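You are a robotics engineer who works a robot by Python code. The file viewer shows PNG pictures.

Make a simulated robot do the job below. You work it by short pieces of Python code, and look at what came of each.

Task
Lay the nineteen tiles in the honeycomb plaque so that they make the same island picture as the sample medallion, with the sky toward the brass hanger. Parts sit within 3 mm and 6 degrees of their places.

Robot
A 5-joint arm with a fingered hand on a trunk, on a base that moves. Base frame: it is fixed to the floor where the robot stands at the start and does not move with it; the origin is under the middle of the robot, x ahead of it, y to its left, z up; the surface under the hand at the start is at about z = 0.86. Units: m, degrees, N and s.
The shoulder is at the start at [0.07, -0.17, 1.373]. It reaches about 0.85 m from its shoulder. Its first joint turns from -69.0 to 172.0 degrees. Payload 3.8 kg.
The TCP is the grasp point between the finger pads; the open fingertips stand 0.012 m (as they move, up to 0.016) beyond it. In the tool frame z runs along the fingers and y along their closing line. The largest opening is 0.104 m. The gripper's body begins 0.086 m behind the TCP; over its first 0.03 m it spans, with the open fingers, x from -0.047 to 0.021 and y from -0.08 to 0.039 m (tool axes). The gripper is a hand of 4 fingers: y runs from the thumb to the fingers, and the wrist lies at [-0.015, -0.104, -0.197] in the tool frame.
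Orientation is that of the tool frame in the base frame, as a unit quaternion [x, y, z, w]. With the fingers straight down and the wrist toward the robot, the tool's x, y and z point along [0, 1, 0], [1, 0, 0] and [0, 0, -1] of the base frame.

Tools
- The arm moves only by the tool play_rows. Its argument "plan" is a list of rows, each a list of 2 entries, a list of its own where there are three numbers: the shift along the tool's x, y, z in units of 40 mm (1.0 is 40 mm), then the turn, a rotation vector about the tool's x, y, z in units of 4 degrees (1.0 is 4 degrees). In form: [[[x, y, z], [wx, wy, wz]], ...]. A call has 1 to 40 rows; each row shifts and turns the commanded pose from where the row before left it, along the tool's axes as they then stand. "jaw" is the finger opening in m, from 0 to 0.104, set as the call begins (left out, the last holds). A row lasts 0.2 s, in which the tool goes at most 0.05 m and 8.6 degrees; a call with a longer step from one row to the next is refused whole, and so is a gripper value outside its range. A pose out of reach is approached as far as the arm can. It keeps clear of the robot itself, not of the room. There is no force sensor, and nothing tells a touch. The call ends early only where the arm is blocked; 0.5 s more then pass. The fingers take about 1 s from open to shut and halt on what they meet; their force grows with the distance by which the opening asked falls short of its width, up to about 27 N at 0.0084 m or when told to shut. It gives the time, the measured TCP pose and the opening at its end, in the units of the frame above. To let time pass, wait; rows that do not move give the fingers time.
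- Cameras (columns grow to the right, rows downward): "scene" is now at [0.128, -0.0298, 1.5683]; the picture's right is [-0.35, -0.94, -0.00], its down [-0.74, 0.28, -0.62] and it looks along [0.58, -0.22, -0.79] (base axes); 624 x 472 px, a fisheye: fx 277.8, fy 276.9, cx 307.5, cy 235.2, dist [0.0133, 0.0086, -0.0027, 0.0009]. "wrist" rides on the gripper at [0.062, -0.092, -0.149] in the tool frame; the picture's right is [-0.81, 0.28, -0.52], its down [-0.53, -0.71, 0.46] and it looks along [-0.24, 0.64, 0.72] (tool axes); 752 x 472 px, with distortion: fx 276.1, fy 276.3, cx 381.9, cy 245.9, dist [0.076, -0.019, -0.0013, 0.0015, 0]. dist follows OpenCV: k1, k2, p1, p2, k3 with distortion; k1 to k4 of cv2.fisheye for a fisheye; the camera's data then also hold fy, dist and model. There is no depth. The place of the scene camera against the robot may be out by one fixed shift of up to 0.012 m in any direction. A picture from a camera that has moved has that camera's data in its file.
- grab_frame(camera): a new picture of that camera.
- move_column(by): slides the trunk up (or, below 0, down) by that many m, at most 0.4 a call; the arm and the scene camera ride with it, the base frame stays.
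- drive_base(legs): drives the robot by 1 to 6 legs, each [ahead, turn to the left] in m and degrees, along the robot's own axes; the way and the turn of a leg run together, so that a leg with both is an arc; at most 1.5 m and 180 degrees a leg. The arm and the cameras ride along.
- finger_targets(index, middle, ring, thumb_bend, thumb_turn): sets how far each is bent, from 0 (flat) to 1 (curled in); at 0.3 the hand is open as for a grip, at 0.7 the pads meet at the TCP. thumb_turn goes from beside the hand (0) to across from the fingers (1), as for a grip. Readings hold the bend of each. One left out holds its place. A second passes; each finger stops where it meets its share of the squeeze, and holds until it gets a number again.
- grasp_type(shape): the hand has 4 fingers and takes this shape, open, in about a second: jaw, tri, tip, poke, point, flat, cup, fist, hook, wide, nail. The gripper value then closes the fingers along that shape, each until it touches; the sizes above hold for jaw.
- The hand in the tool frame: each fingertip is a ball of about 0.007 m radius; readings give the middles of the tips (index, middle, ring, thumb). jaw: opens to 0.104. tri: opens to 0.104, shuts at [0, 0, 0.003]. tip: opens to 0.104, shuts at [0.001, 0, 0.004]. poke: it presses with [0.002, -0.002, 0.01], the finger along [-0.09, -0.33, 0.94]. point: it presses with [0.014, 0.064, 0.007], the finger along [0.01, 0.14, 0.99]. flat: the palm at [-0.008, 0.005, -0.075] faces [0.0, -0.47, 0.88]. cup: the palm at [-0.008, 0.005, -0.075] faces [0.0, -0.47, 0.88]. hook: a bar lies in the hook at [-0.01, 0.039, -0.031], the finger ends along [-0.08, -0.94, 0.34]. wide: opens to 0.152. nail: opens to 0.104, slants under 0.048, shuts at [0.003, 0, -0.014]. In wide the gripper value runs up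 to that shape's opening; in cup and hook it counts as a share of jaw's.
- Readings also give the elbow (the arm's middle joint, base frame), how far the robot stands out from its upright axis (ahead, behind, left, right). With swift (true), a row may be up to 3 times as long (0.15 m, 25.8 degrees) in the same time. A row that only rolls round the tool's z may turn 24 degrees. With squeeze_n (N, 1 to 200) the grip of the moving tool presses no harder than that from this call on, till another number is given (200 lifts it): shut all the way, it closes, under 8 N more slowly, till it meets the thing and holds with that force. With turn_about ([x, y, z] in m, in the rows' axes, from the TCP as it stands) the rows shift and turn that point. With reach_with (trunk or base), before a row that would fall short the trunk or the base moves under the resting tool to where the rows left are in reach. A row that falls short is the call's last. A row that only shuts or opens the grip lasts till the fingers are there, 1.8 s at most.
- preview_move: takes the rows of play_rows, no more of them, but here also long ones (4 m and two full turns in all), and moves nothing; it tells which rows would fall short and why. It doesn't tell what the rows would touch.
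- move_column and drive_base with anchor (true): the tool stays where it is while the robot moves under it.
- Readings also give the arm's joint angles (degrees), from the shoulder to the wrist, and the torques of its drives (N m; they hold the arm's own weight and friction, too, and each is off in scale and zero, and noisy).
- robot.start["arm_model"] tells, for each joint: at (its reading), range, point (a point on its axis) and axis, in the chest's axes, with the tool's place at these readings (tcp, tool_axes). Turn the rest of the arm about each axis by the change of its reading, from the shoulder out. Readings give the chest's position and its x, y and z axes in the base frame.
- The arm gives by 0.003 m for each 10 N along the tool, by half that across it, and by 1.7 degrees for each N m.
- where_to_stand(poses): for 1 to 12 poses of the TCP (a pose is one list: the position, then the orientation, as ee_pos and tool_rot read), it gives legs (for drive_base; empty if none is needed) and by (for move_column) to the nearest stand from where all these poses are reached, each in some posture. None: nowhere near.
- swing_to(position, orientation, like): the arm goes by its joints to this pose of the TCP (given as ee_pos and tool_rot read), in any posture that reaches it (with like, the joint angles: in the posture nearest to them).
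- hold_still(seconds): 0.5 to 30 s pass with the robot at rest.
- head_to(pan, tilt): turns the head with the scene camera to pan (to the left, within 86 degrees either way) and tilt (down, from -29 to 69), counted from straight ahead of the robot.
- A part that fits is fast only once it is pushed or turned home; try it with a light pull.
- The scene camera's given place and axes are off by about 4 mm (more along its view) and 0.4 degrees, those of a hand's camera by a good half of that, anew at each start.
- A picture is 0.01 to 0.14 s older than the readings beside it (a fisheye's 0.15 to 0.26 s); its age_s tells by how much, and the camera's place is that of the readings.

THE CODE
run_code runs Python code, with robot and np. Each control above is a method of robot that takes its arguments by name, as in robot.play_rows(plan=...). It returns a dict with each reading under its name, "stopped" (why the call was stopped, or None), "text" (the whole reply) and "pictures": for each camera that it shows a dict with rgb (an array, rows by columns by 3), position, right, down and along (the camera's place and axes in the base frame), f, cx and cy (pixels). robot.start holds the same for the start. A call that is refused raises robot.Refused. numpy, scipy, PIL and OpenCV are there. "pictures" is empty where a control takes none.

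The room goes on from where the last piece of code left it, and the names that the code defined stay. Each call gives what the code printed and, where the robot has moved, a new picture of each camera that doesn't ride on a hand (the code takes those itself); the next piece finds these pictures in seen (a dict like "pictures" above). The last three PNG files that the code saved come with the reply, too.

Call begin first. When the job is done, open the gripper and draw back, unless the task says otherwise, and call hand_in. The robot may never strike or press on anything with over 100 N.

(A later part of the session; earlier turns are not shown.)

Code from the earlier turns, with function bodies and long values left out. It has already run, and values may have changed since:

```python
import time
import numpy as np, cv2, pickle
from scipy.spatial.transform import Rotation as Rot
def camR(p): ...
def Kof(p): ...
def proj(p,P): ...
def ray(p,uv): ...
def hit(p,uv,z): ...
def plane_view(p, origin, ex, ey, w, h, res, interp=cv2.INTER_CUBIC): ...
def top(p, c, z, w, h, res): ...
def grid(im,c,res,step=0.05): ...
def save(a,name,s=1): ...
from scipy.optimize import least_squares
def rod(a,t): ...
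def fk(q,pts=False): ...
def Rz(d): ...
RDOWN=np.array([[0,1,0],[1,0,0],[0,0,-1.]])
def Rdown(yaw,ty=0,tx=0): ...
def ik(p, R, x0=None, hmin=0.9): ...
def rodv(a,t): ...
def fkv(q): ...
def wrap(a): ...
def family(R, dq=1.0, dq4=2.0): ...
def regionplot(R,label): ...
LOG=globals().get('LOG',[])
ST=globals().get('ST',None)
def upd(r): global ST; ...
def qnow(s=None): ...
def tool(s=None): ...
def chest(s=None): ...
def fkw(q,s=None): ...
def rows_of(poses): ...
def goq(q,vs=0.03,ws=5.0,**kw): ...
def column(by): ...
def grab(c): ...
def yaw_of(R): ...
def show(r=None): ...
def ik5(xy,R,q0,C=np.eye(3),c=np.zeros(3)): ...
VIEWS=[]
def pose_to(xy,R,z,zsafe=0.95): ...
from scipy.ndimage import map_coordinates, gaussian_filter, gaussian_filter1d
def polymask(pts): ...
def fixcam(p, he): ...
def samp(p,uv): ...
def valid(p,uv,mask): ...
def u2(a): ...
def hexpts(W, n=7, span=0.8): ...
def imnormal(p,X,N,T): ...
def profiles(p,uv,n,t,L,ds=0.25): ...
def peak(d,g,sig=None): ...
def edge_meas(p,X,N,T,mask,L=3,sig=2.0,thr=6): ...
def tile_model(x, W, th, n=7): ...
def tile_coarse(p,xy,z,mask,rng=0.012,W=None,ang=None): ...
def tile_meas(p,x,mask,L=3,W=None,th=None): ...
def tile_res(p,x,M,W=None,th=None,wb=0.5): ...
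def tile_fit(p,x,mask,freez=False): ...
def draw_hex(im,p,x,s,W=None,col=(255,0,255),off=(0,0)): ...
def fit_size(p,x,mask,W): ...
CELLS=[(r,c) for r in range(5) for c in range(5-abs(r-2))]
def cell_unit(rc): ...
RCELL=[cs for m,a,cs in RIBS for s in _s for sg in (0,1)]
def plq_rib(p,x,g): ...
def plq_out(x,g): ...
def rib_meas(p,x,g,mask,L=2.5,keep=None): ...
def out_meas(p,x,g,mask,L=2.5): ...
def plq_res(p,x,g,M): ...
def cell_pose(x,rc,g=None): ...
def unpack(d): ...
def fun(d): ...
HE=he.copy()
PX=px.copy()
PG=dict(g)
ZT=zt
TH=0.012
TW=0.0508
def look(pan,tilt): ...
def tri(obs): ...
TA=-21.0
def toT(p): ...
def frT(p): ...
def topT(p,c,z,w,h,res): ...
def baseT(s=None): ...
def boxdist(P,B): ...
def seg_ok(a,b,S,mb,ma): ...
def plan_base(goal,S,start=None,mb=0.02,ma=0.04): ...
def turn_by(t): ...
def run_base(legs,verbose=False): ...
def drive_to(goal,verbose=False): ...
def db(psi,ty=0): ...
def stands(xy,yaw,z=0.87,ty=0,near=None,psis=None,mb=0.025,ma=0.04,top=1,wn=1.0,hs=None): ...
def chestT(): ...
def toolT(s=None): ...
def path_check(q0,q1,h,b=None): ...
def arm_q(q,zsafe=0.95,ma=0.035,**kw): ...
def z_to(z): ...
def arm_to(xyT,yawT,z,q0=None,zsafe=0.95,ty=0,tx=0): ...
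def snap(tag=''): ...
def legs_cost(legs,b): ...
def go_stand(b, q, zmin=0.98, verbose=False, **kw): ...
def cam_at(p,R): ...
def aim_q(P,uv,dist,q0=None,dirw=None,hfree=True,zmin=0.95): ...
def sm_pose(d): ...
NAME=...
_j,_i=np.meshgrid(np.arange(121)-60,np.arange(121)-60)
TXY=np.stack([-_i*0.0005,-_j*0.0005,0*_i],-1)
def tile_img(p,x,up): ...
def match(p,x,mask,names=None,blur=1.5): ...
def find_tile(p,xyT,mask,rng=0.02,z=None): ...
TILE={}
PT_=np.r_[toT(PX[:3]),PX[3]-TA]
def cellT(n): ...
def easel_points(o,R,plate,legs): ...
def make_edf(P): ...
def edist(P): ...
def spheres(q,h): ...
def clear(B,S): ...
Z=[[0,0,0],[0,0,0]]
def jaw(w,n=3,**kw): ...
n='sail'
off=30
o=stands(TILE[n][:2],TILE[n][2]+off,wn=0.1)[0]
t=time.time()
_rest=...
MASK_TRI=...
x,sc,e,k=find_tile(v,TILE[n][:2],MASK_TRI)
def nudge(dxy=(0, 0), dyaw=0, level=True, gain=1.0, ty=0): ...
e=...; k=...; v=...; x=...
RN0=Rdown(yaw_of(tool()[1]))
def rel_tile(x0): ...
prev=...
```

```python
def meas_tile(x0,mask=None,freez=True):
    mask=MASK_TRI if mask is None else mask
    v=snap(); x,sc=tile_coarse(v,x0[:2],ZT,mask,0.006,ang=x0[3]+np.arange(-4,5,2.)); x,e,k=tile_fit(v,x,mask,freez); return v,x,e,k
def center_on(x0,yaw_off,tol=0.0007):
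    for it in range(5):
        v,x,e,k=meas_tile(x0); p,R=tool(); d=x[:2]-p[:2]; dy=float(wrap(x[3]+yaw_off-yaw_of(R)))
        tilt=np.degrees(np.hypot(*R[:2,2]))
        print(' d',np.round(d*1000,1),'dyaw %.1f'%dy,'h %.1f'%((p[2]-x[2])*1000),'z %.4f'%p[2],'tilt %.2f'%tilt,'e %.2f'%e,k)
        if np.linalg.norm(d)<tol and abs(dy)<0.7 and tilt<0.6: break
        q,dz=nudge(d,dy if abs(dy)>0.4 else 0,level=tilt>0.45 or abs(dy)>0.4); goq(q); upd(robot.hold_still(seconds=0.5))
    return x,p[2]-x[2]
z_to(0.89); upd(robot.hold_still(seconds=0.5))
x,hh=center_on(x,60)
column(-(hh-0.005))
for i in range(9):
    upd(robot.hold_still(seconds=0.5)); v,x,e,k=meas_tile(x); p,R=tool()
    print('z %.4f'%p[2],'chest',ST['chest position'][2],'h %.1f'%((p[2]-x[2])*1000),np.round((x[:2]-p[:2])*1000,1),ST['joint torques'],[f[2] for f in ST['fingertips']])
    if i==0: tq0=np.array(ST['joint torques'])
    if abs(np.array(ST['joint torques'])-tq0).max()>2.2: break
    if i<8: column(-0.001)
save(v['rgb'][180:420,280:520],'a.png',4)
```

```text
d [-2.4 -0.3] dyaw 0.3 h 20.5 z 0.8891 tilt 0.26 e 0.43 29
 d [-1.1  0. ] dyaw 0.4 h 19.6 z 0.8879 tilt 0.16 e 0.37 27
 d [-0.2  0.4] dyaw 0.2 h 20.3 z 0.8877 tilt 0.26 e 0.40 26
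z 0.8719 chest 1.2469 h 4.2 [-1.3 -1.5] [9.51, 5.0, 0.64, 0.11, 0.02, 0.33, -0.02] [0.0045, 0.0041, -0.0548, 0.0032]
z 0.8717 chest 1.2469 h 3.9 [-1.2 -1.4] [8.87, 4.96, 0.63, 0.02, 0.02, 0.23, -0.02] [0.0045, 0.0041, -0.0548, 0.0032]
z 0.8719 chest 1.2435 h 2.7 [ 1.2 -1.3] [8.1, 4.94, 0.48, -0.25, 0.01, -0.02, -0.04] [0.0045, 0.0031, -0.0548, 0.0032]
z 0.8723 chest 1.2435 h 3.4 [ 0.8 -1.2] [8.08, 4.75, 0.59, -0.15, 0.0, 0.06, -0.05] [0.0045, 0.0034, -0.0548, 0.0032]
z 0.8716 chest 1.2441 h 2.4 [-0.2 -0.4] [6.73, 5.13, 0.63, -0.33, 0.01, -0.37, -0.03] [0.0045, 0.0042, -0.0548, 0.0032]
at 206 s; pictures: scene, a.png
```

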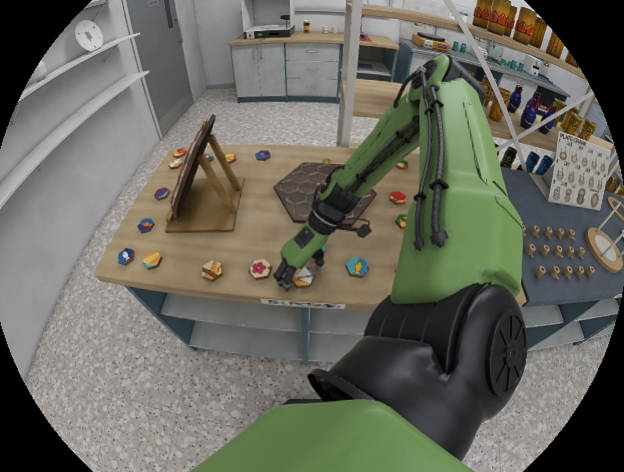

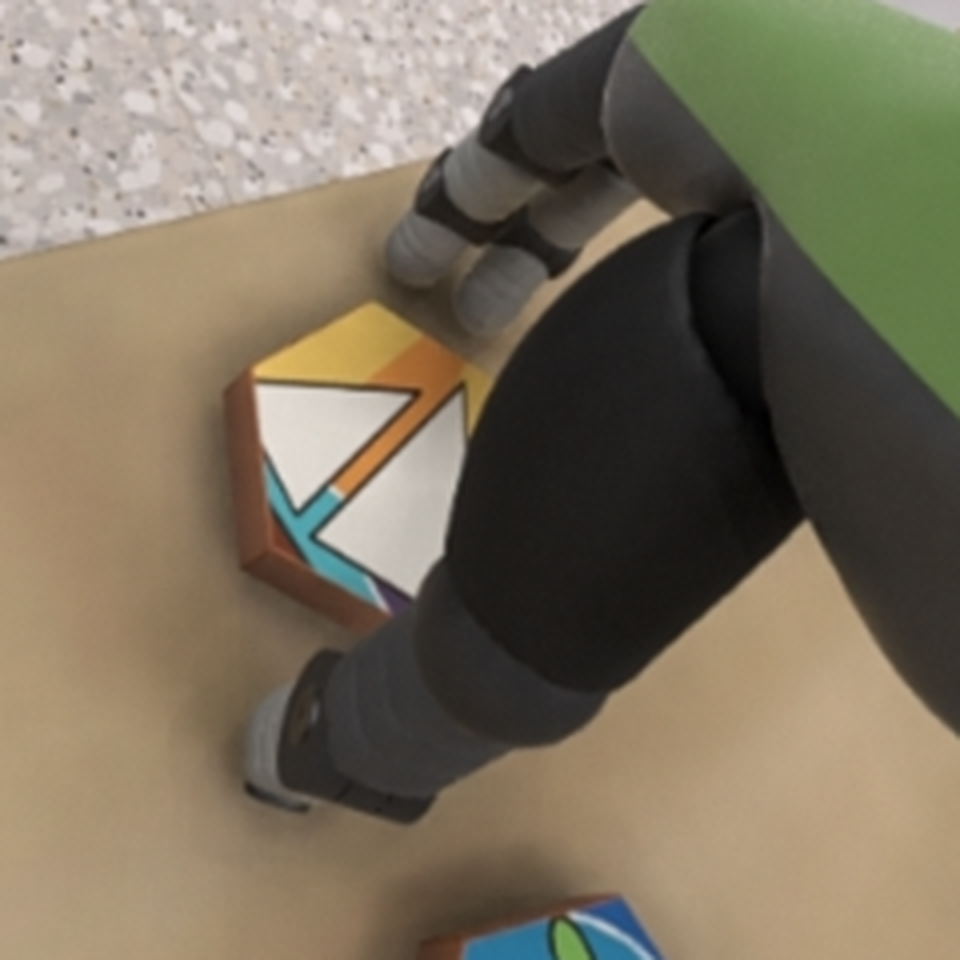

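```python
for s_ in LOG[-22:-8]: print(s_['ee_pos'][2],s_['joint torques'])
for i in range(7):
    column(0.001); upd(robot.hold_still(seconds=0.5)); v,x,e,k=meas_tile(x); p,R=tool()
    print('z %.4f'%p[2],'chest',ST['chest position'][2],'h %.1f'%((p[2]-x[2])*1000),np.round((x[:2]-p[:2])*1000,1),ST['joint torques'],proj(v,x[:3]))
```

```text
0.9273 [10.25, 5.09, 0.55, -0.1, -0.02, 0.47, 0.0]
0.9273 [9.63, 5.21, 0.57, 0.01, 0.03, 0.41, -0.02]
0.9289 [9.34, 4.99, 0.5, 0.15, 0.01, 0.32, -0.04]
0.9287 [10.14, 5.52, 0.5, 0.08, 0.0, 0.4, -0.03]
0.9242 [10.1, 6.02, 0.77, -0.06, 0.03, 0.46, 0.0]
0.9245 [9.49, 5.61, 0.62, 0.03, -0.02, 0.41, -0.02]
0.8894 [9.25, 4.94, 0.65, 0.07, 0.02, 0.31, -0.06]
0.8891 [9.63, 5.04, 0.6, 0.15, 0.0, 0.37, -0.02]
0.8876 [10.28, 5.87, 0.58, 0.35, 0.01, 0.44, 0.04]
0.8879 [9.85, 5.73, 0.63, -0.06, 0.0, 0.41, -0.02]
0.8878 [9.3, 4.92, 0.54, 0.22, 0.01, 0.33, -0.02]
0.8877 [9.55, 5.07, 0.47, 0.29, -0.02, 0.41, -0.02]
0.8719 [9.04, 4.92, 0.61, 0.02, 0.0, 0.3, -0.04]
0.8719 [9.51, 5.0, 0.64, 0.11, 0.02, 0.33, -0.02]
z 0.8716 chest 1.2441 h 2.4 [-0.1 -0.3] [7.07, 4.67, 0.61, -0.17, 0.0, -0.44, -0.04] [379.6542 293.6321]
z 0.8717 chest 1.2441 h 2.9 [-0.5 -0.2] [7.57, 5.24, 0.63, 0.21, 0.01, -0.17, -0.04] [379.0557 293.3083]
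z 0.8730 chest 1.2454 h 5.0 [-0.7  0.3] [8.24, 5.75, 0.61, 0.14, 0.01, 0.08, 0.0] [378.9724 293.0467]
z 0.8722 chest 1.2454 h 4.0 [-0.7 -1.3] [8.7, 5.78, 0.64, -0.3, 0.01, 0.13, -0.02] [378.8822 293.7368]
z 0.8723 chest 1.2464 h 2.9 [0.8 1. ] [9.84, 5.72, 0.58, 0.31, 0.0, 0.42, 0.0] [379.2443 293.0875]
z 0.8737 chest 1.2483 h 5.3 [1.6 0.4] [9.77, 5.07, 0.52, 0.04, 0.02, 0.4, 0.01] [378.6049 293.2651]
z 0.8749 chest 1.2494 h 6.1 [ 0.2 -0.7] [9.71, 5.28, 0.59, 0.13, -0.02, 0.42, -0.01] [378.0066 294.5723]
at 214 s; pictures: scene
```

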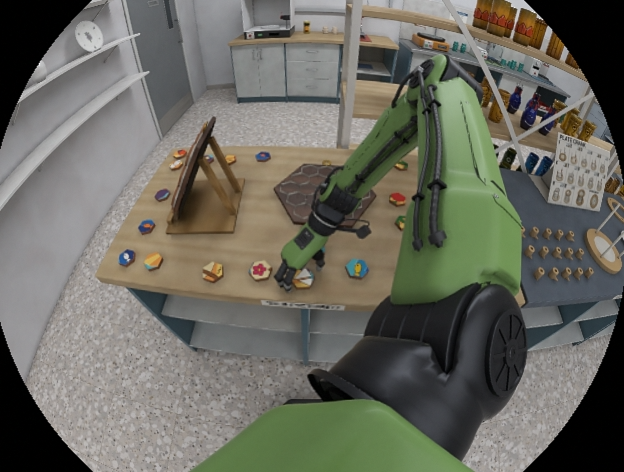

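```python
v0=snap()
r=jaw(0.0,1,squeeze_n=8); upd(robot.hold_still(seconds=0.5)); print(ST['opening'],ST['fingertips'],ST['joint torques'])
v1=snap()
column(0.02); upd(robot.hold_still(seconds=0.5)); print(ST['opening'],ST['fingertips'],ST['joint torques'])
v2=snap()
save(np.hstack([v['rgb'][220:380,310:460] for v in (v0,v1,v2)]),'a.png',3.5)
```

```text
0.0463 [[0.0077, 0.03, 0.0043], [-0.009, 0.0304, 0.0044], [-0.0255, -0.0066, -0.0637], [-0.0002, -0.033, 0.0028]] [9.96, 5.59, 0.46, 0.09, 0.01, 0.36, -0.03]
0.0462 [[0.0077, 0.03, 0.0043], [-0.009, 0.0304, 0.0044], [-0.0252, -0.0039, -0.0662], [-0.0002, -0.033, 0.0028]] [10.1, 5.73, 0.64, 0.17, -0.01, 0.43, 0.01]
at 218 s; pictures: scene, a.png
```

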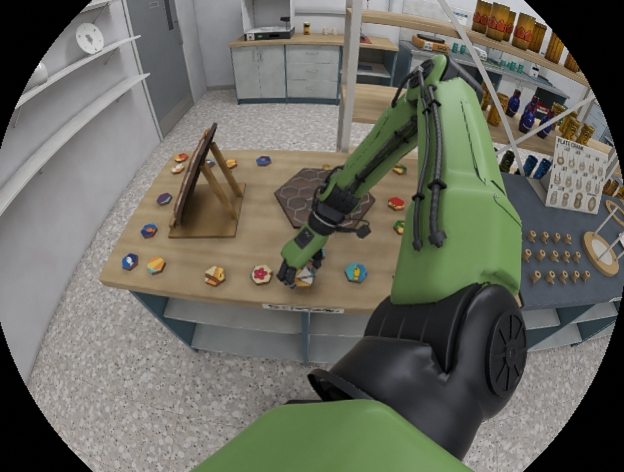

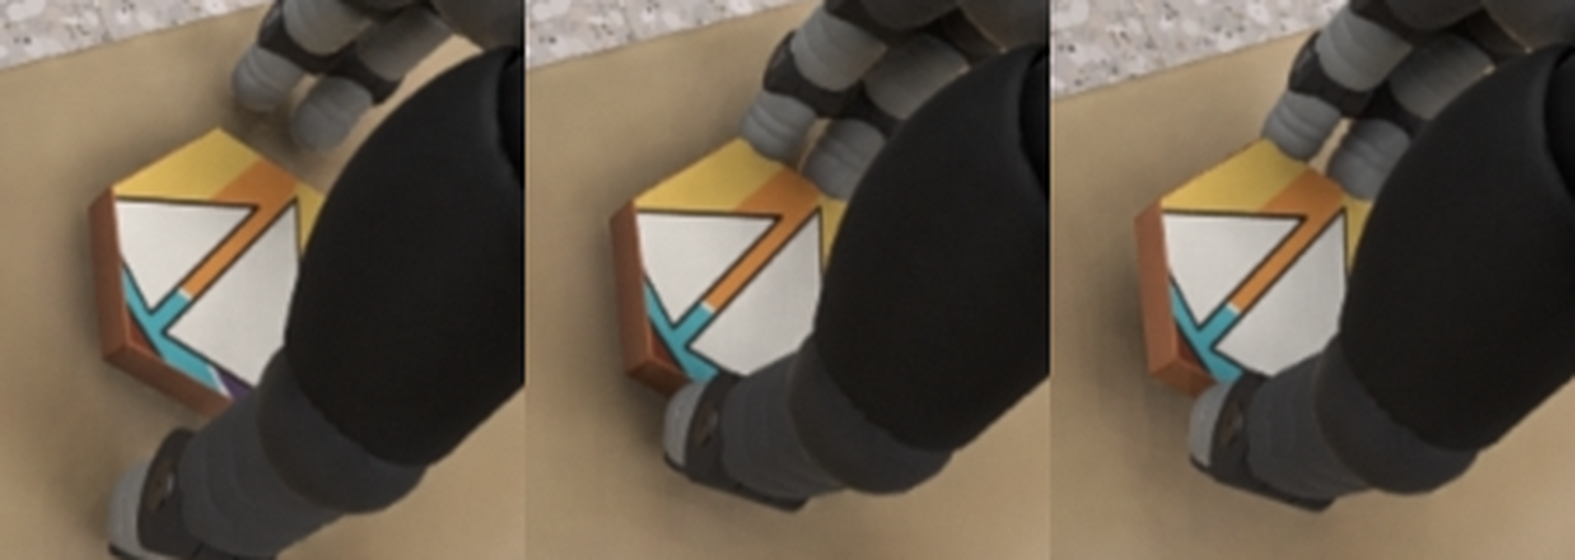

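```python
src14=r'''
_rest=[(875,360),(930,335),(1100,370),(1280,400),(1400,356),(1504,344),(1504,944),(1144,944),(1140,880),(1104,790),(1000,724),(950,650),(870,730),(790,780)]
def _c(pts): return [((x-1050)/3.5*2+620,y/3.5*2+440) for x,y in pts]
MASK_SHUT=polymask(np.round(np.array(_c([(1300,520),(1195,478),(1180,430),(1190,392),(1235,366),(1290,356),(1330,335),(1336,280),(1350,225),(1360,205),(1335,195),(1318,172),(1298,164),(1275,152),(1255,130),(1285,50),(1330,-20)])+_rest)/2))
def handcam(rgb):
    v=cam_at(np.zeros(3),RDOWN); v['rgb']=rgb; return v
def tiltcam(v,c,t):
    R=Rot.from_rotvec(np.radians([t[0],t[1],0])).as_matrix().T; q=dict(v)
    q['position']=c+R@(v['position']-c)
    for k in ('right','down','along'): q[k]=R@v[k]
    return q
TIN2=np.max([TXY@u2(30+60.*k) for k in range(6)],0)<0.0238
SUB=TIN2&(_i%2==0)&(_j%2==0)
OWN=globals().get('OWN',{})
def learn(n,v,x,up,mask):
    im,uv=tile_img(v,x,up); OWN[n]=(im,valid(v,uv,mask))
def tile_fit2(v,x,up,n,mask,tilt_w=0.5,zprior=None,iters=(3,2,1.6)):
    # x: centre of top; up: picture direction; edges + own picture; gives x, up, tilt
    v=dict(v); v['flt']=v['rgb'].astype(np.float32); x=np.array(x[:3],float); t=np.zeros(2)
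    tpl,tok=OWN[n]; vb=dict(v); vb['flt']=np.sqrt(gaussian_filter(v['flt'],(0.6,0.6,0))); tb=np.sqrt(np.clip(tpl,0,None))
    for L in iters:
        vt=tiltcam(v,x,t); M=tile_meas(vt,np.r_[x,up+30],mask,L)
        ok=SUB&tok&valid(v,proj(vt,x+TXY@Rz(up).T),mask); P=TXY[ok]; b=tb[ok]
        Bm=np.c_[np.ones(len(P)),P[:,:2]*40]
        def f(d,parts=False):
            xx=x+d[:3]/1000; vt=tiltcam(vb,xx,t+d[4:6])
            r1=tile_res(vt,np.r_[xx,up+d[3]+30],M)
            a=samp(vb,proj(vt,xx+P@Rz(up+d[3]).T)); r2=[]
            for c in range(3):
                A=np.c_[Bm*b[:,c:c+1],Bm[:,0]]; r2.append(a[:,c]-A@np.linalg.lstsq(A,a[:,c],rcond=None)[0])
            r2=np.concatenate(r2)
            if parts: return np.sqrt(np.mean(r1**2)),len(r1),np.sqrt(np.mean(r2**2)),len(P)
            return np.r_[r1,r2*0.35,(t+d[4:6])*tilt_w,[] if zprior is None else [(xx[2]-zprior[0])*1000*zprior[1]]]
        s=least_squares(f,np.zeros(6),loss='soft_l1',f_scale=0.3,diff_step=None,x_scale=1.0,jac=lambda d: np.stack([(f(d+e*0.1)-f(d-e*0.1))/0.2 for e in np.eye(6)],1),max_nfev=10)
        q=f(s.x,True); x=x+s.x[:3]/1000; up+=s.x[3]; t=t+s.x[4:6]
    return x,up,t,q
def inhand(n,off,rgb=None,**kw):
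    v=handcam(grab('wrist')['rgb'] if rgb is None else rgb)
    x,sc=tile_coarse(v,(-0.002,0),HZ0,MASK_SHUT,0.005,ang=np.arange(-4,5,2.))
    return tile_fit2(v,x,x[3]-off,n,MASK_SHUT,**kw)
HZ0=-0.007
'''
open('h14.py','w').write(src14); exec(src14)
vh=[fixcam(p,HE) for p in VIEWS if abs(p['st']['ee_pos'][2]-0.929)<0.004][0]
xh,sc,e,k=find_tile(vh,TILE['sail'][:2],MASK_TRI); xh,e,k=tile_fit(vh,xh,MASK_TRI,True); up=match(vh,xh,MASK_TRI,['sail'])[0][2]; learn('sail',vh,xh,up,MASK_TRI)
for vv in (v1,v2):
    for tw in (5,0.3):
        t=time.time(); print(tw,inhand('sail',30,vv['rgb'],tilt_w=tw),time.time()-t)
for p in VIEWS[-15:-2]:
    v=handcam(p['rgb']); xx,up_,tt,q=tile_fit2(v,(0,0,-0.004),-30,'sail',MASK_TRI,5,iters=(4,3,2,1.6)); print(p['st']['ee_pos'][2],xx*1000,'%.2f'%up_,np.round(q,2))
xi,upi,ti,q=inhand('sail',30,v2['rgb'])
im=cv2.resize(v2['rgb'][220:380,310:460],None,fx=6,fy=6,interpolation=cv2.INTER_CUBIC); hv=tiltcam(handcam(v2['rgb']),xi,ti)
draw_hex(im,hv,np.r_[xi,upi+30],6,off=(310,220)); draw_hex(im,hv,np.r_[xi-[0,0,TH],upi+30],6,off=(310,220),col=(0,255,255))
m=cv2.resize(MASK_SHUT[220:380,310:460],None,fx=6,fy=6,interpolation=cv2.INTER_NEAREST); im[m>0,2]=120; save(im,'a.png')
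```

```text
5 (array([ 0.0012, -0.0027, -0.0075]), np.float64(-29.150899204976874), array([0.0126, 0.0288]), (np.float64(0.43723022599489164), 25, np.float64(0.3534730600913777), 1387)) 1.0335471630096436
0.3 (array([ 0.0009, -0.0026, -0.0071]), np.float64(-29.18949359168618), array([-0.0052,  0.4819]), (np.float64(0.42399917611448024), 25, np.float64(0.3518459424750565), 1388)) 0.38565683364868164
5 (array([ 0.0011, -0.0029, -0.0076]), np.float64(-28.95513864434348), array([0.0591, 0.0215]), (np.float64(0.4659892536459952), 25, np.float64(0.33621827010060584), 1385)) 0.5048544406890869
0.3 (array([ 0.0011, -0.0029, -0.0077]), np.float64(-28.933624276184748), array([ 0.6726, -0.1456]), (np.float64(0.455288641426848), 25, np.float64(0.34591009541061), 1394)) 0.3973238468170166
0.8719 [ 3.5027 -1.6624 -4.6055] -29.75 [   0.44   37.      0.26 1389.  ]
0.8717 [ 3.5125 -1.7515 -4.207 ] -29.73 [   0.47   37.      0.26 1388.  ]
0.8719 [ 3.3325 -1.853  -3.9153] -29.74 [   0.45   37.      0.28 1365.  ]
0.8723 [ 3.3541 -1.5709 -4.4177] -29.71 [   0.45   37.      0.27 1389.  ]
0.8716 [ 2.8276 -1.7934 -4.3444] -29.78 [   0.46   37.      0.29 1382.  ]
0.8716 [ 2.9267 -1.9119 -4.2792] -29.82 [   0.47   36.      0.28 1381.  ]
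0.8717 [ 2.8952 -1.5027 -4.3518] -29.79 [   0.47   37.      0.26 1387.  ]
0.873 [ 3.0232 -1.3556 -4.2458] -29.72 [   0.4    37.      0.25 1395.  ]
0.8722 [ 2.6946 -1.5104 -4.6127] -29.78 [   0.44   37.      0.28 1406.  ]
0.8723 [ 3.5306 -1.7594 -5.0442] -29.75 [   0.45   37.      0.26 1394.  ]
0.8737 [ 3.6187 -1.6525 -5.7756] -29.76 [   0.46   37.      0.24 1412.  ]
0.8749 [ 3.4169 -2.2265 -7.292 ] -29.78 [   0.43   37.      0.25 1426.  ]
0.8749 [ 3.4303 -2.2356 -7.3145] -29.79 [   0.43   37.      0.24 1426.  ]
at 218 s; pictures: a.png
```

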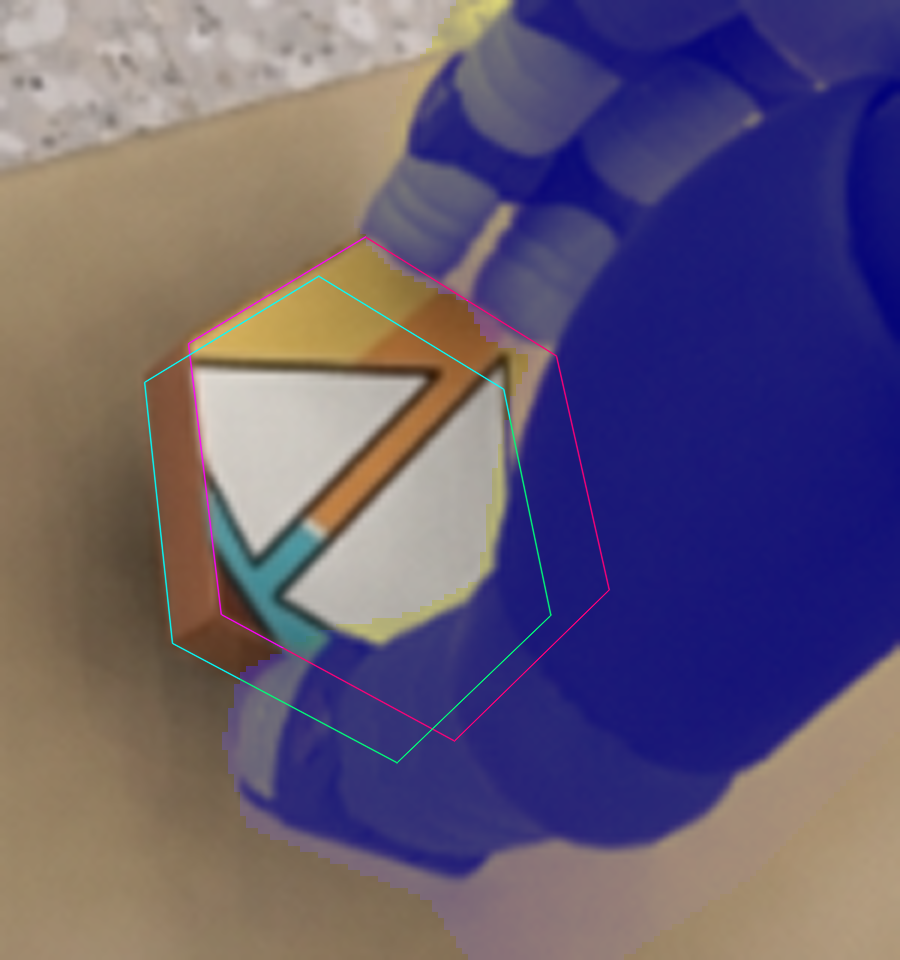

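```python
src15=r'''
PLACED=globals().get('PLACED',{})   # name -> x,y,z,up (base frame)
def hidden(p,X,skip=None,grow=0.0007):
    o=np.array(p['position']); hid=np.zeros(len(X),bool)
    for n,t in PLACED.items():
        if n==skip: continue
        Ns=u2(t[3]+30+60.*np.arange(6))
        for f in (0,0.33,0.66,1):
            z=X[:,2]+(t[2]-X[:,2])*f; s=(z-X[:,2])/(o[2]-X[:,2]); Y=X+(o-X)*s[:,None]
            hid|=(((Y-t[:3])@Ns.T).max(1)<TW/2+grow)&(t[2]>X[:,2]+0.001)
    return hid
def heldmask(H):
    x,up,t=H[:3]; v=tiltcam(handcam(None),x,t); V=u2(up+60.*np.arange(6))*(TW/np.sqrt(3)+0.002)+x
    uv=proj(v,np.r_[V,V-[0,0,TH+0.001]]); m=MASK_SHUT.copy(); cv2.fillConvexPoly(m,cv2.convexHull(np.round(uv).astype(np.int32)),1)
    return cv2.dilate(m,np.ones((5,5),np.uint8))
def plaque_meas(v,mask,L,skip=None):
    X=plq_rib(v,PX,PG)[0]; keep=~hidden(v,X,grow=0.0015)&(np.linalg.norm(X-v['position'],axis=1)<0.42)
    keep&=np.array([not all(any(NAME[n]==c for n in PLACED) for c in cs) or len(cs)==1 for cs in RCELL])
    M1=rib_meas(v,PX,PG,mask,L,keep); m,n,ok=out_meas(v,PX,PG,mask,L); ok=ok&~hidden(v,plq_out(PX,PG)[0],grow=0.003)
    MT={}
    for k,t in PLACED.items():
        if k==skip: continue
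        a,b=tile_meas(v,np.r_[t[:3],t[3]+30],mask,min(L,3)); MT[k]=(a,(b[0],b[1],b[2]&False))
    return (M1,(m,n,ok)),MT
def plaque_cam(v,mask,skip=None,Ls=(5,3,2,2)):
    v=dict(v); v['flt']=v['rgb'].astype(np.float32); d=np.zeros(6)
    for L in Ls:
        MP,MT=plaque_meas(fixcam(v,d),mask,L,skip)
        def f(d):
            w=fixcam(v,d)
            return np.concatenate([plq_res(w,PX,PG,MP)]+[0.6*tile_res(w,np.r_[PLACED[k][:3],PLACED[k][3]+30],M) for k,M in MT.items()]+[d*[.15,.15,.15,2,2,2]])
        s=least_squares(f,d,loss='soft_l1',f_scale=0.3,max_nfev=15); d=s.x
    return fixcam(v,d),d,(round(float(np.sqrt(np.mean(s.fun**2))),2),int(MP[0][2].sum()),int(MP[1][2].sum()),int(sum(M[0][2].sum() for M in MT.values())))
def held_world(w,H):
    # pose of the held tile from a camera pose
    hv=handcam(None); A=camR(w).T@camR(hv); x,up,t=H[:3]
    P=w['position']+A@(x-hv['position']); Rt=A@Rot.from_rotvec(np.radians([t[0],t[1],0])).as_matrix()@Rz(up)
    return P,np.degrees(np.arctan2(Rt[1,0],Rt[0,0])),np.degrees(Rt[:2,2])
def overlay(w,box=(200,150,520,440),s=4,H=None,cell=None):
    x0,y0,x1,y1=box; im=cv2.resize(w['rgb'][y0:y1,x0:x1],None,fx=s,fy=s,interpolation=cv2.INTER_CUBIC)
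    for rc in CELLS: draw_hex(im,w,np.r_[cell_pose(PX,rc)+[0,0,PG['h']],PX[3]+30],s,PG['a'],(0,255,0) if rc==cell else (0,160,255),(x0,y0))
    if H is not None:
        P,up,_=held_world(w,H); draw_hex(im,w,np.r_[P,up+30],s,off=(x0,y0)); draw_hex(im,w,np.r_[P-[0,0,TH],up+30],s,off=(x0,y0),col=(255,255,0))
    return im
def place_err(n,H,say=True):
    v=snap('place '+n); w,d,q=plaque_cam(v,heldmask(H)); P,up,tl=held_world(w,H); c=cell_pose(PX,NAME[n])
    e=c[:2]-P[:2]; ey=float(wrap(PX[3]-up)); hb=P[2]-TH-PX[2]
    if say: print('  err',np.round(e*1000,1),'yaw %.1f'%ey,'bottom %.1f'%(hb*1000),'tilt',np.round(tl,1),'z %.4f'%ST['ee_pos'][2],'cam',np.round(d,1),q,'tq',ST['joint torques'][5])
    return e,ey,hb,w
'''
open('h15.py','w').write(src15); exec(src15)
n='sail'; off=30; H=inhand(n,off); print(H)
o=stands(cellT(n),PT_[3]+off,0.885,wn=0.2)[0]; print(o)
print(go_stand(o[1],o[2],verbose=True))
arm_to(cellT(n),PT_[3]+off,0.94); H=inhand(n,off); print(H)
e,ey,hb,w=place_err(n,H); save(overlay(w,(100,80,520,440),3,H,NAME[n]),'a.png')
```

```text
(array([ 0.0011, -0.0029, -0.0077]), np.float64(-28.940256493499852), array([ 0.6359, -0.1201]), (np.float64(0.446339309204519), 25, np.float64(0.35136891649514035), 1394))
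(np.float64(1.2141136650116542), array([-0.3913, -0.6775, 64.8446]), array([-60.9052,  97.    ,  66.    ,   3.6636, 126.6836]), np.float64(-35.0), np.float64(6.0804201429321765), np.float64(2.5625557983549423), np.float64(0.2015204101524977))
(np.float64(0.4583228914536919), [], [('t', np.float64(68.43568004970611), 19.035680049706116), ('g', array([-0.3913, -0.6775]), 1), ('t', np.float64(64.84455122047837), -3.5911288292277277)])
[-0.3943 -0.6801 65.1   ]
(array([ 0.0011, -0.0023, -0.0074]), np.float64(-29.141997740051387), array([-1.3536, -0.0574]), (np.float64(0.44761678682761835), 25, np.float64(0.3810460207280125), 1412))
  err [-2.5 -2.4] yaw -0.8 bottom 51.0 tilt [-0.5  1.7] z 0.9407 cam [-1.  -0.3 -1.3  0.   0.3 -0.2] (0.37, 250, 75, 0) tq -0.38
at 234 s; pictures: scene, a.png
```

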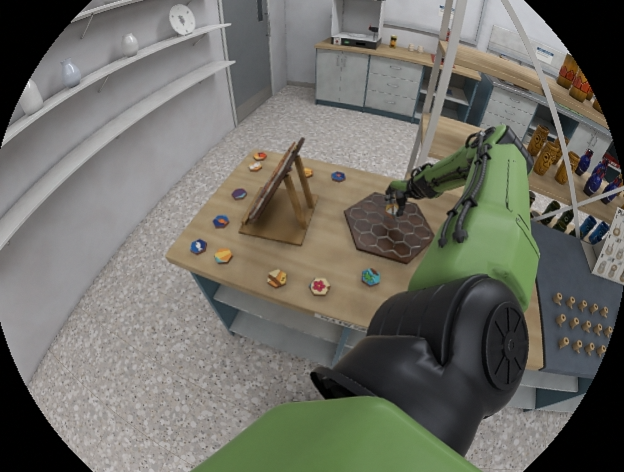

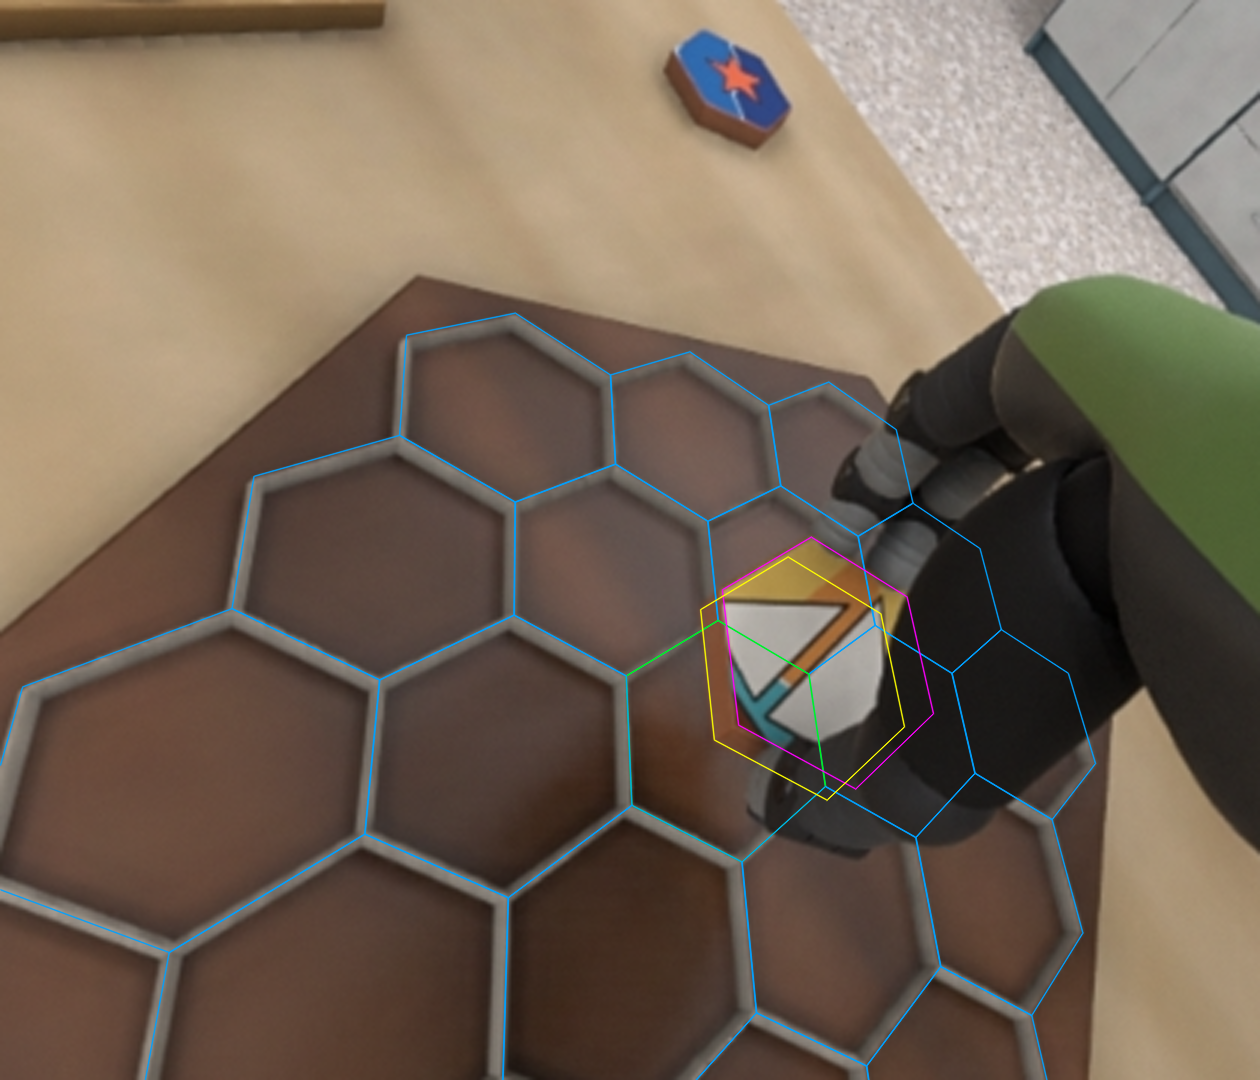

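```python
def settle(): upd(robot.hold_still(seconds=0.5))
def correct(e,ey,hb,hb_min):
    tilt=np.degrees(np.hypot(*tool()[1][:2,2]))
    q,dz=nudge(e,ey if abs(ey)>0.5 else 0,level=tilt>0.7)
    if hb+dz<hb_min: column(hb_min-hb-dz)
    goq(q); settle()
correct(e,ey,hb,0.02); e,ey,hb,w=place_err(n,H)
for tgt in (0.028,0.013):
    column(tgt-hb); settle(); H=inhand(n,off); print(H); e,ey,hb,w=place_err(n,H)
    for it in range(3):
        if np.linalg.norm(e)<0.0006 and abs(ey)<0.7: break
        correct(e,ey,hb,0.011); e,ey,hb,w=place_err(n,H)
save(overlay(w,(220,170,500,420),5,H,NAME[n]),'a.png'); save(w['rgb'][170:420,120:500],'b.png',4)
```

```text
err [ 0.2 -0.5] yaw -0.1 bottom 48.3 tilt [-0.4  1.6] z 0.9377 cam [-1.1 -1.5 -0.6 -0.   0.2 -0.1] (0.35, 249, 76, 0) tq -0.41
(array([ 0.0019, -0.0029, -0.0088]), np.float64(-29.543807104604824), array([-0.0862, -0.9902]), (np.float64(0.4875792905310221), 25, np.float64(0.3642970862119015), 1414))
  err [-0.6 -0.7] yaw 0.3 bottom 27.2 tilt [-1.1  0.3] z 0.9166 cam [-0.4 -1.8 -0.3 -0.1  0.2 -0.1] (0.4, 245, 74, 0) tq -0.38
  err [ 0.1 -0.1] yaw 0.4 bottom 26.5 tilt [-1.1  0.3] z 0.9160 cam [-1.4 -1.2 -0.8  0.1  0.2 -0.2] (0.37, 248, 75, 0) tq -0.39
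(array([ 0.0008, -0.0026, -0.0074]), np.float64(-29.156151257997813), array([-1.111,  0.133]), (np.float64(0.47629873405983625), 25, np.float64(0.4349300627692948), 1403))
  err [ 1.5 -0.1] yaw -0.0 bottom 14.9 tilt [-0.1  1.4] z 0.9038 cam [-1.3 -1.1 -0.4 -0.   0.2 -0.1] (0.39, 239, 71, 0) tq -0.37
  err [-0.6  0.2] yaw -0.1 bottom 15.6 tilt [-0.1  1.4] z 0.9043 cam [-0.5 -1.7 -1.3 -0.   0.2 -0.1] (0.4, 244, 71, 0) tq -0.42
  err [0.1 0.4] yaw -0.1 bottom 15.0 tilt [-0.1  1.4] z 0.9047 cam [-0.8 -1.5 -1.1 -0.1  0.2 -0.1] (0.39, 242, 72, 0) tq -0.4
at 241 s; pictures: scene, a.png, b.png
```

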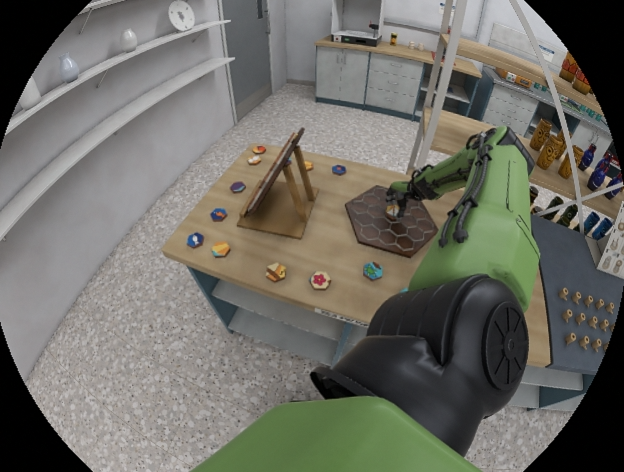

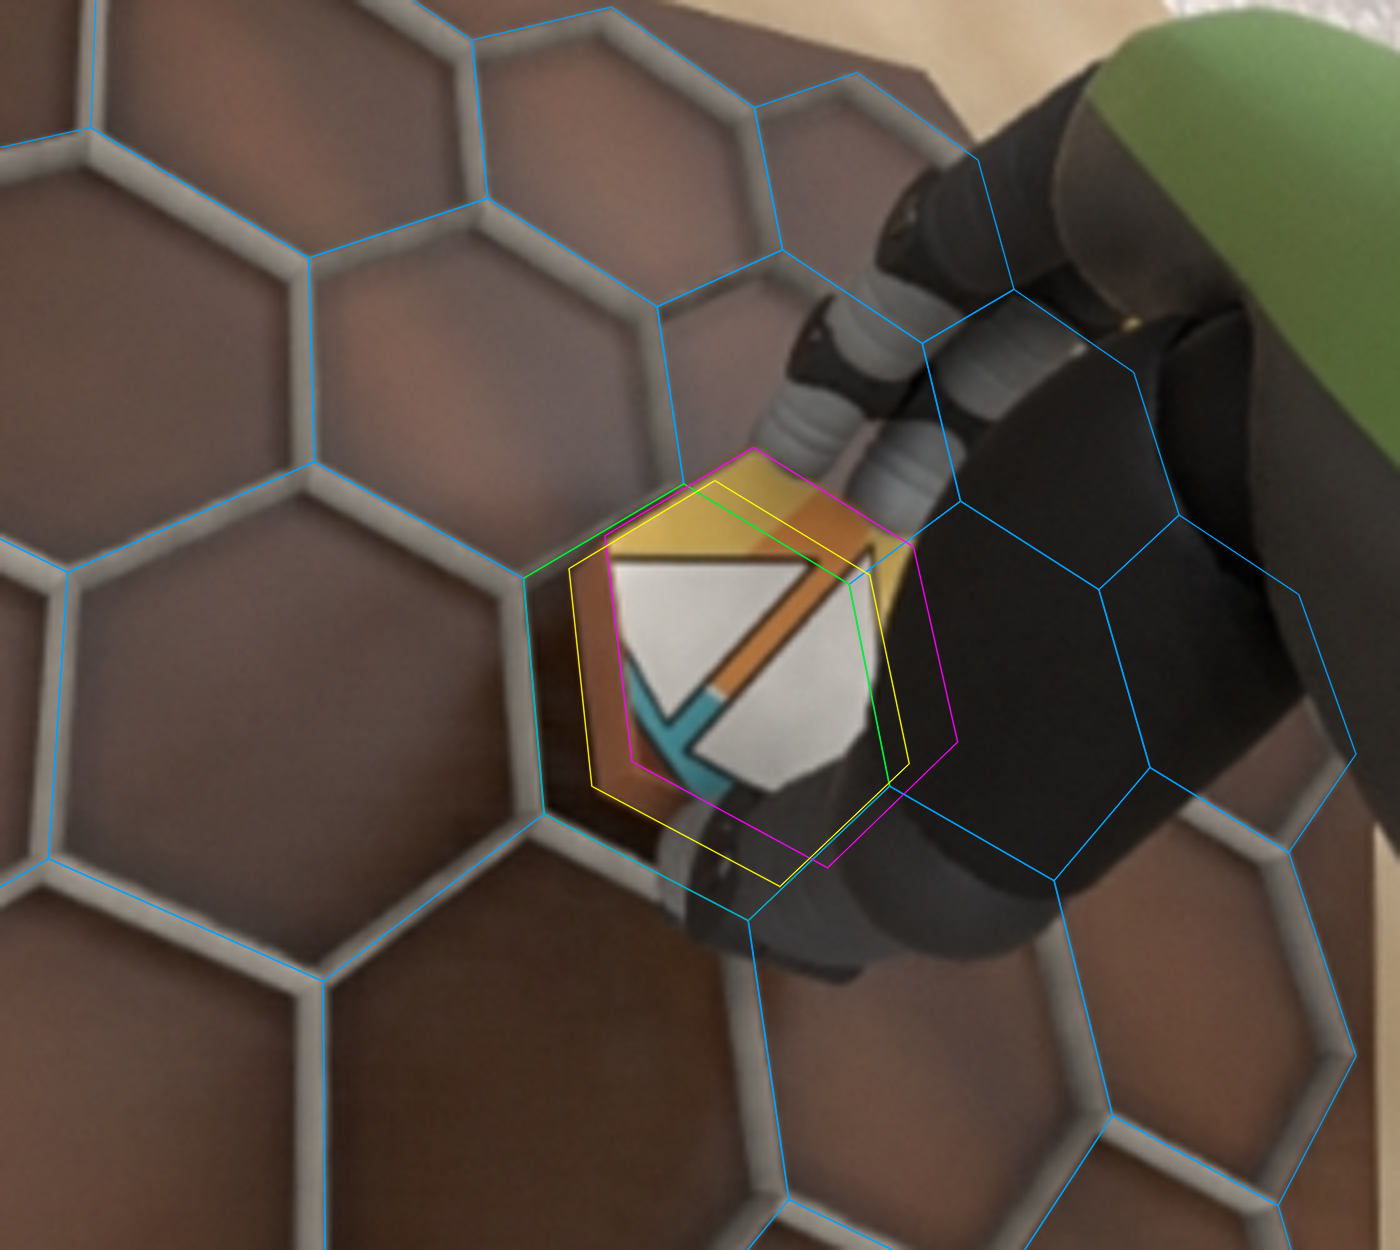

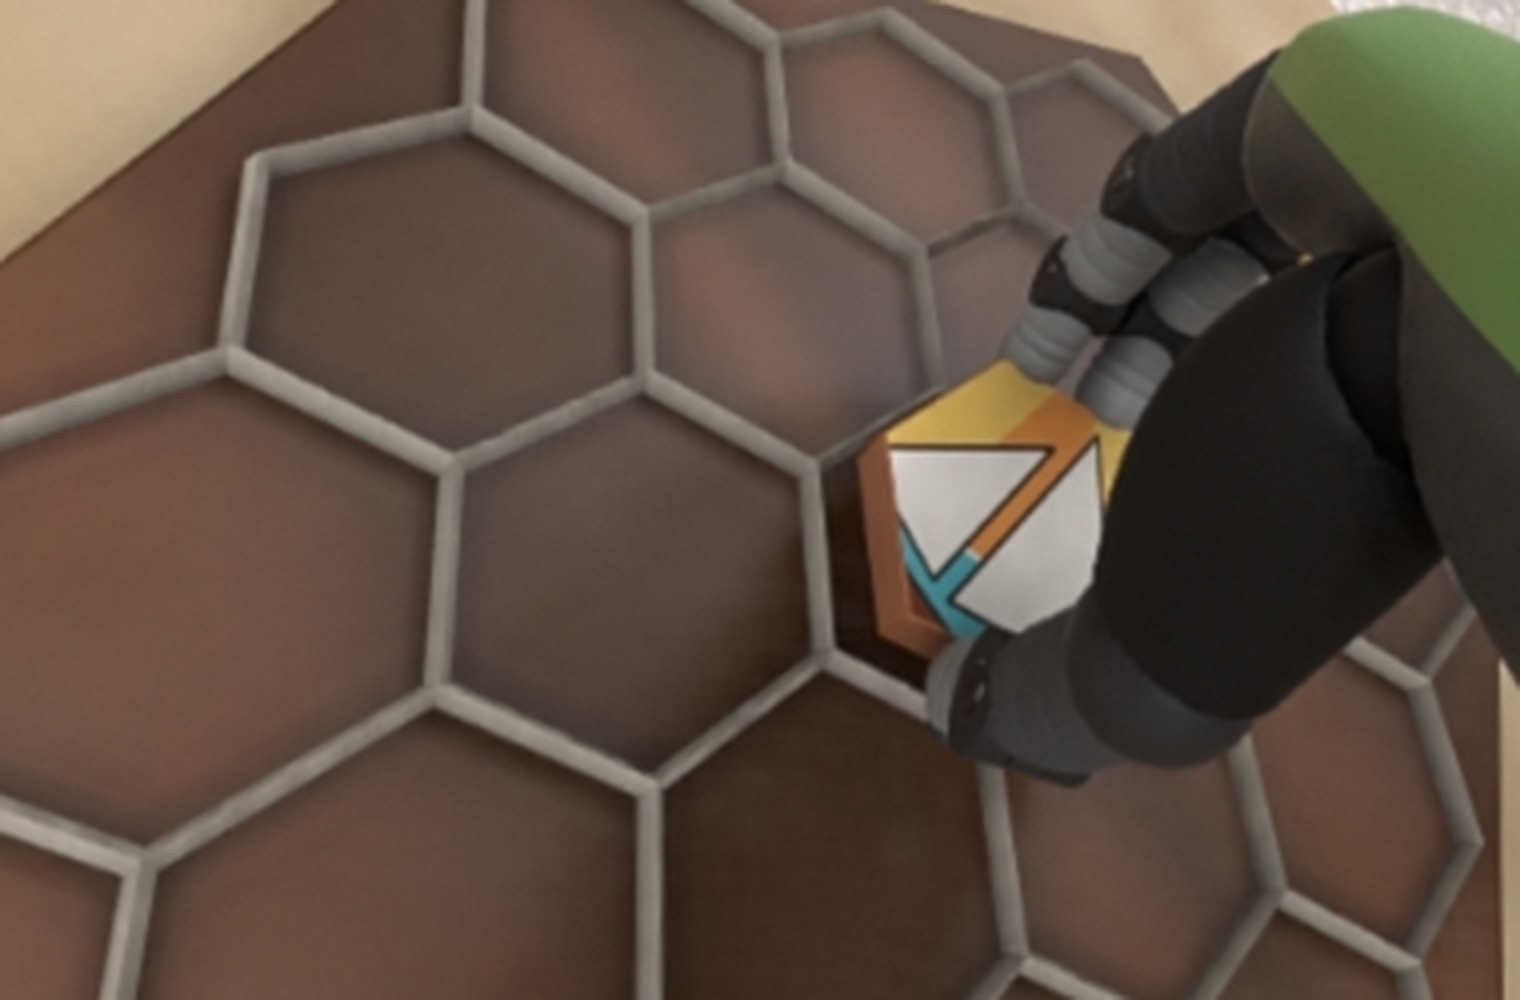

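```python
H=(np.array([0.0011,-0.0027,-0.0076]),-29.1,np.zeros(2))
tq0=np.mean([s_['joint torques'] for s_ in LOG[-4:]],0); print(tq0)
column(-0.006); settle(); e,ey,hb,w=place_err(n,H); print(np.array(ST['joint torques'])-tq0)
if np.linalg.norm(e)>0.0008: correct(e,ey,hb,0.008); e,ey,hb,w=place_err(n,H)
for i in range(9):
    column(-0.0012); settle(); e,ey,hb,w=place_err(n,H); dt=np.array(ST['joint torques'])-tq0; print(dt,ST['opening'])
    if abs(dt[5])>0.25 or abs(dt[0])>1.5 or hb<0.0005: break
save(w['rgb'][200:400,280:480],'b.png',5)
```

```text
[ 5.4475  7.8125  0.535  -2.62    0.01   -0.39   -0.0025]
  err [-0.3 -0.1] yaw -0.1 bottom 8.9 tilt [-0.1  0.3] z 0.8970 cam [-1.2 -1.1 -0.4 -0.1  0.2 -0. ] (0.42, 240, 70, 0) tq -0.37
[-0.2975 -0.1225  0.055  -0.08   -0.02    0.02    0.0325]
  err [-0.5  0.1] yaw -0.1 bottom 7.7 tilt [-0.1  0.3] z 0.8965 cam [-1.2 -1.4 -1.7  0.   0.1 -0.1] (0.41, 239, 70, 0) tq -0.39
[ 0.1025  0.1875  0.025  -0.1     0.      0.     -0.0275] 0.0467
  err [-0.2  0.5] yaw -0.2 bottom 6.6 tilt [-0.   0.2] z 0.8957 cam [ 0.8 -1.1  0.4  0.   0.  -0.2] (0.36, 234, 70, 0) tq -0.38
[-0.1775  0.1975  0.205   0.03    0.02    0.01    0.0025] 0.0467
  err [ 0.  -0.3] yaw -0.1 bottom 5.5 tilt [-0.1  0.3] z 0.8934 cam [-0.1 -1.7 -0.6 -0.   0.2 -0. ] (0.39, 235, 69, 0) tq -0.35
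[-0.3275  0.3875  0.175  -0.02    0.      0.04   -0.0075] 0.0467
  err [-0.3  0. ] yaw -0.1 bottom 4.1 tilt [-0.1  0.2] z 0.8927 cam [ 0.2 -1.8  0.2 -0.   0.  -0. ] (0.41, 235, 68, 0) tq -0.4
[ 0.0525  0.0175  0.045  -0.02   -0.01   -0.01   -0.0075] 0.0467
  err [-0.2  0.1] yaw -0.1 bottom 4.1 tilt [-0.1  0.2] z 0.8927 cam [ 0.2 -1.7  0.2 -0.   0.  -0. ] (0.41, 235, 68, 0) tq -0.4
[-0.0675  0.0175  0.075  -0.17    0.01   -0.01   -0.0075] 0.0464
  err [-0.1  0.3] yaw -0.1 bottom 2.3 tilt [-0.1  0.3] z 0.8914 cam [ 0.4 -2.2 -0.3 -0.1  0.1 -0.1] (0.42, 235, 68, 0) tq -0.38
[-0.2975  0.2075  0.015  -0.06   -0.04    0.01   -0.0075] 0.0464
  err [0.3 0.4] yaw -0.2 bottom 1.3 tilt [-0.   0.2] z 0.8903 cam [ 0.2 -1.3 -0.1 -0.   0.1 -0. ] (0.39, 230, 69, 0) tq -0.56
[-0.2075 -0.1025 -0.095  -0.22    0.01   -0.17    0.0025] 0.0467
  err [-0.5 -0.4] yaw -0.1 bottom -0.0 tilt [-0.1  0.3] z 0.8880 cam [-1.2 -1.8  0.2 -0.1  0.1 -0. ] (0.43, 229, 68, 0) tq -0.28
[ 0.1625 -0.8125 -0.015   0.3    -0.01    0.11   -0.0575] 0.0467
at 251 s; pictures: scene, b.png
```

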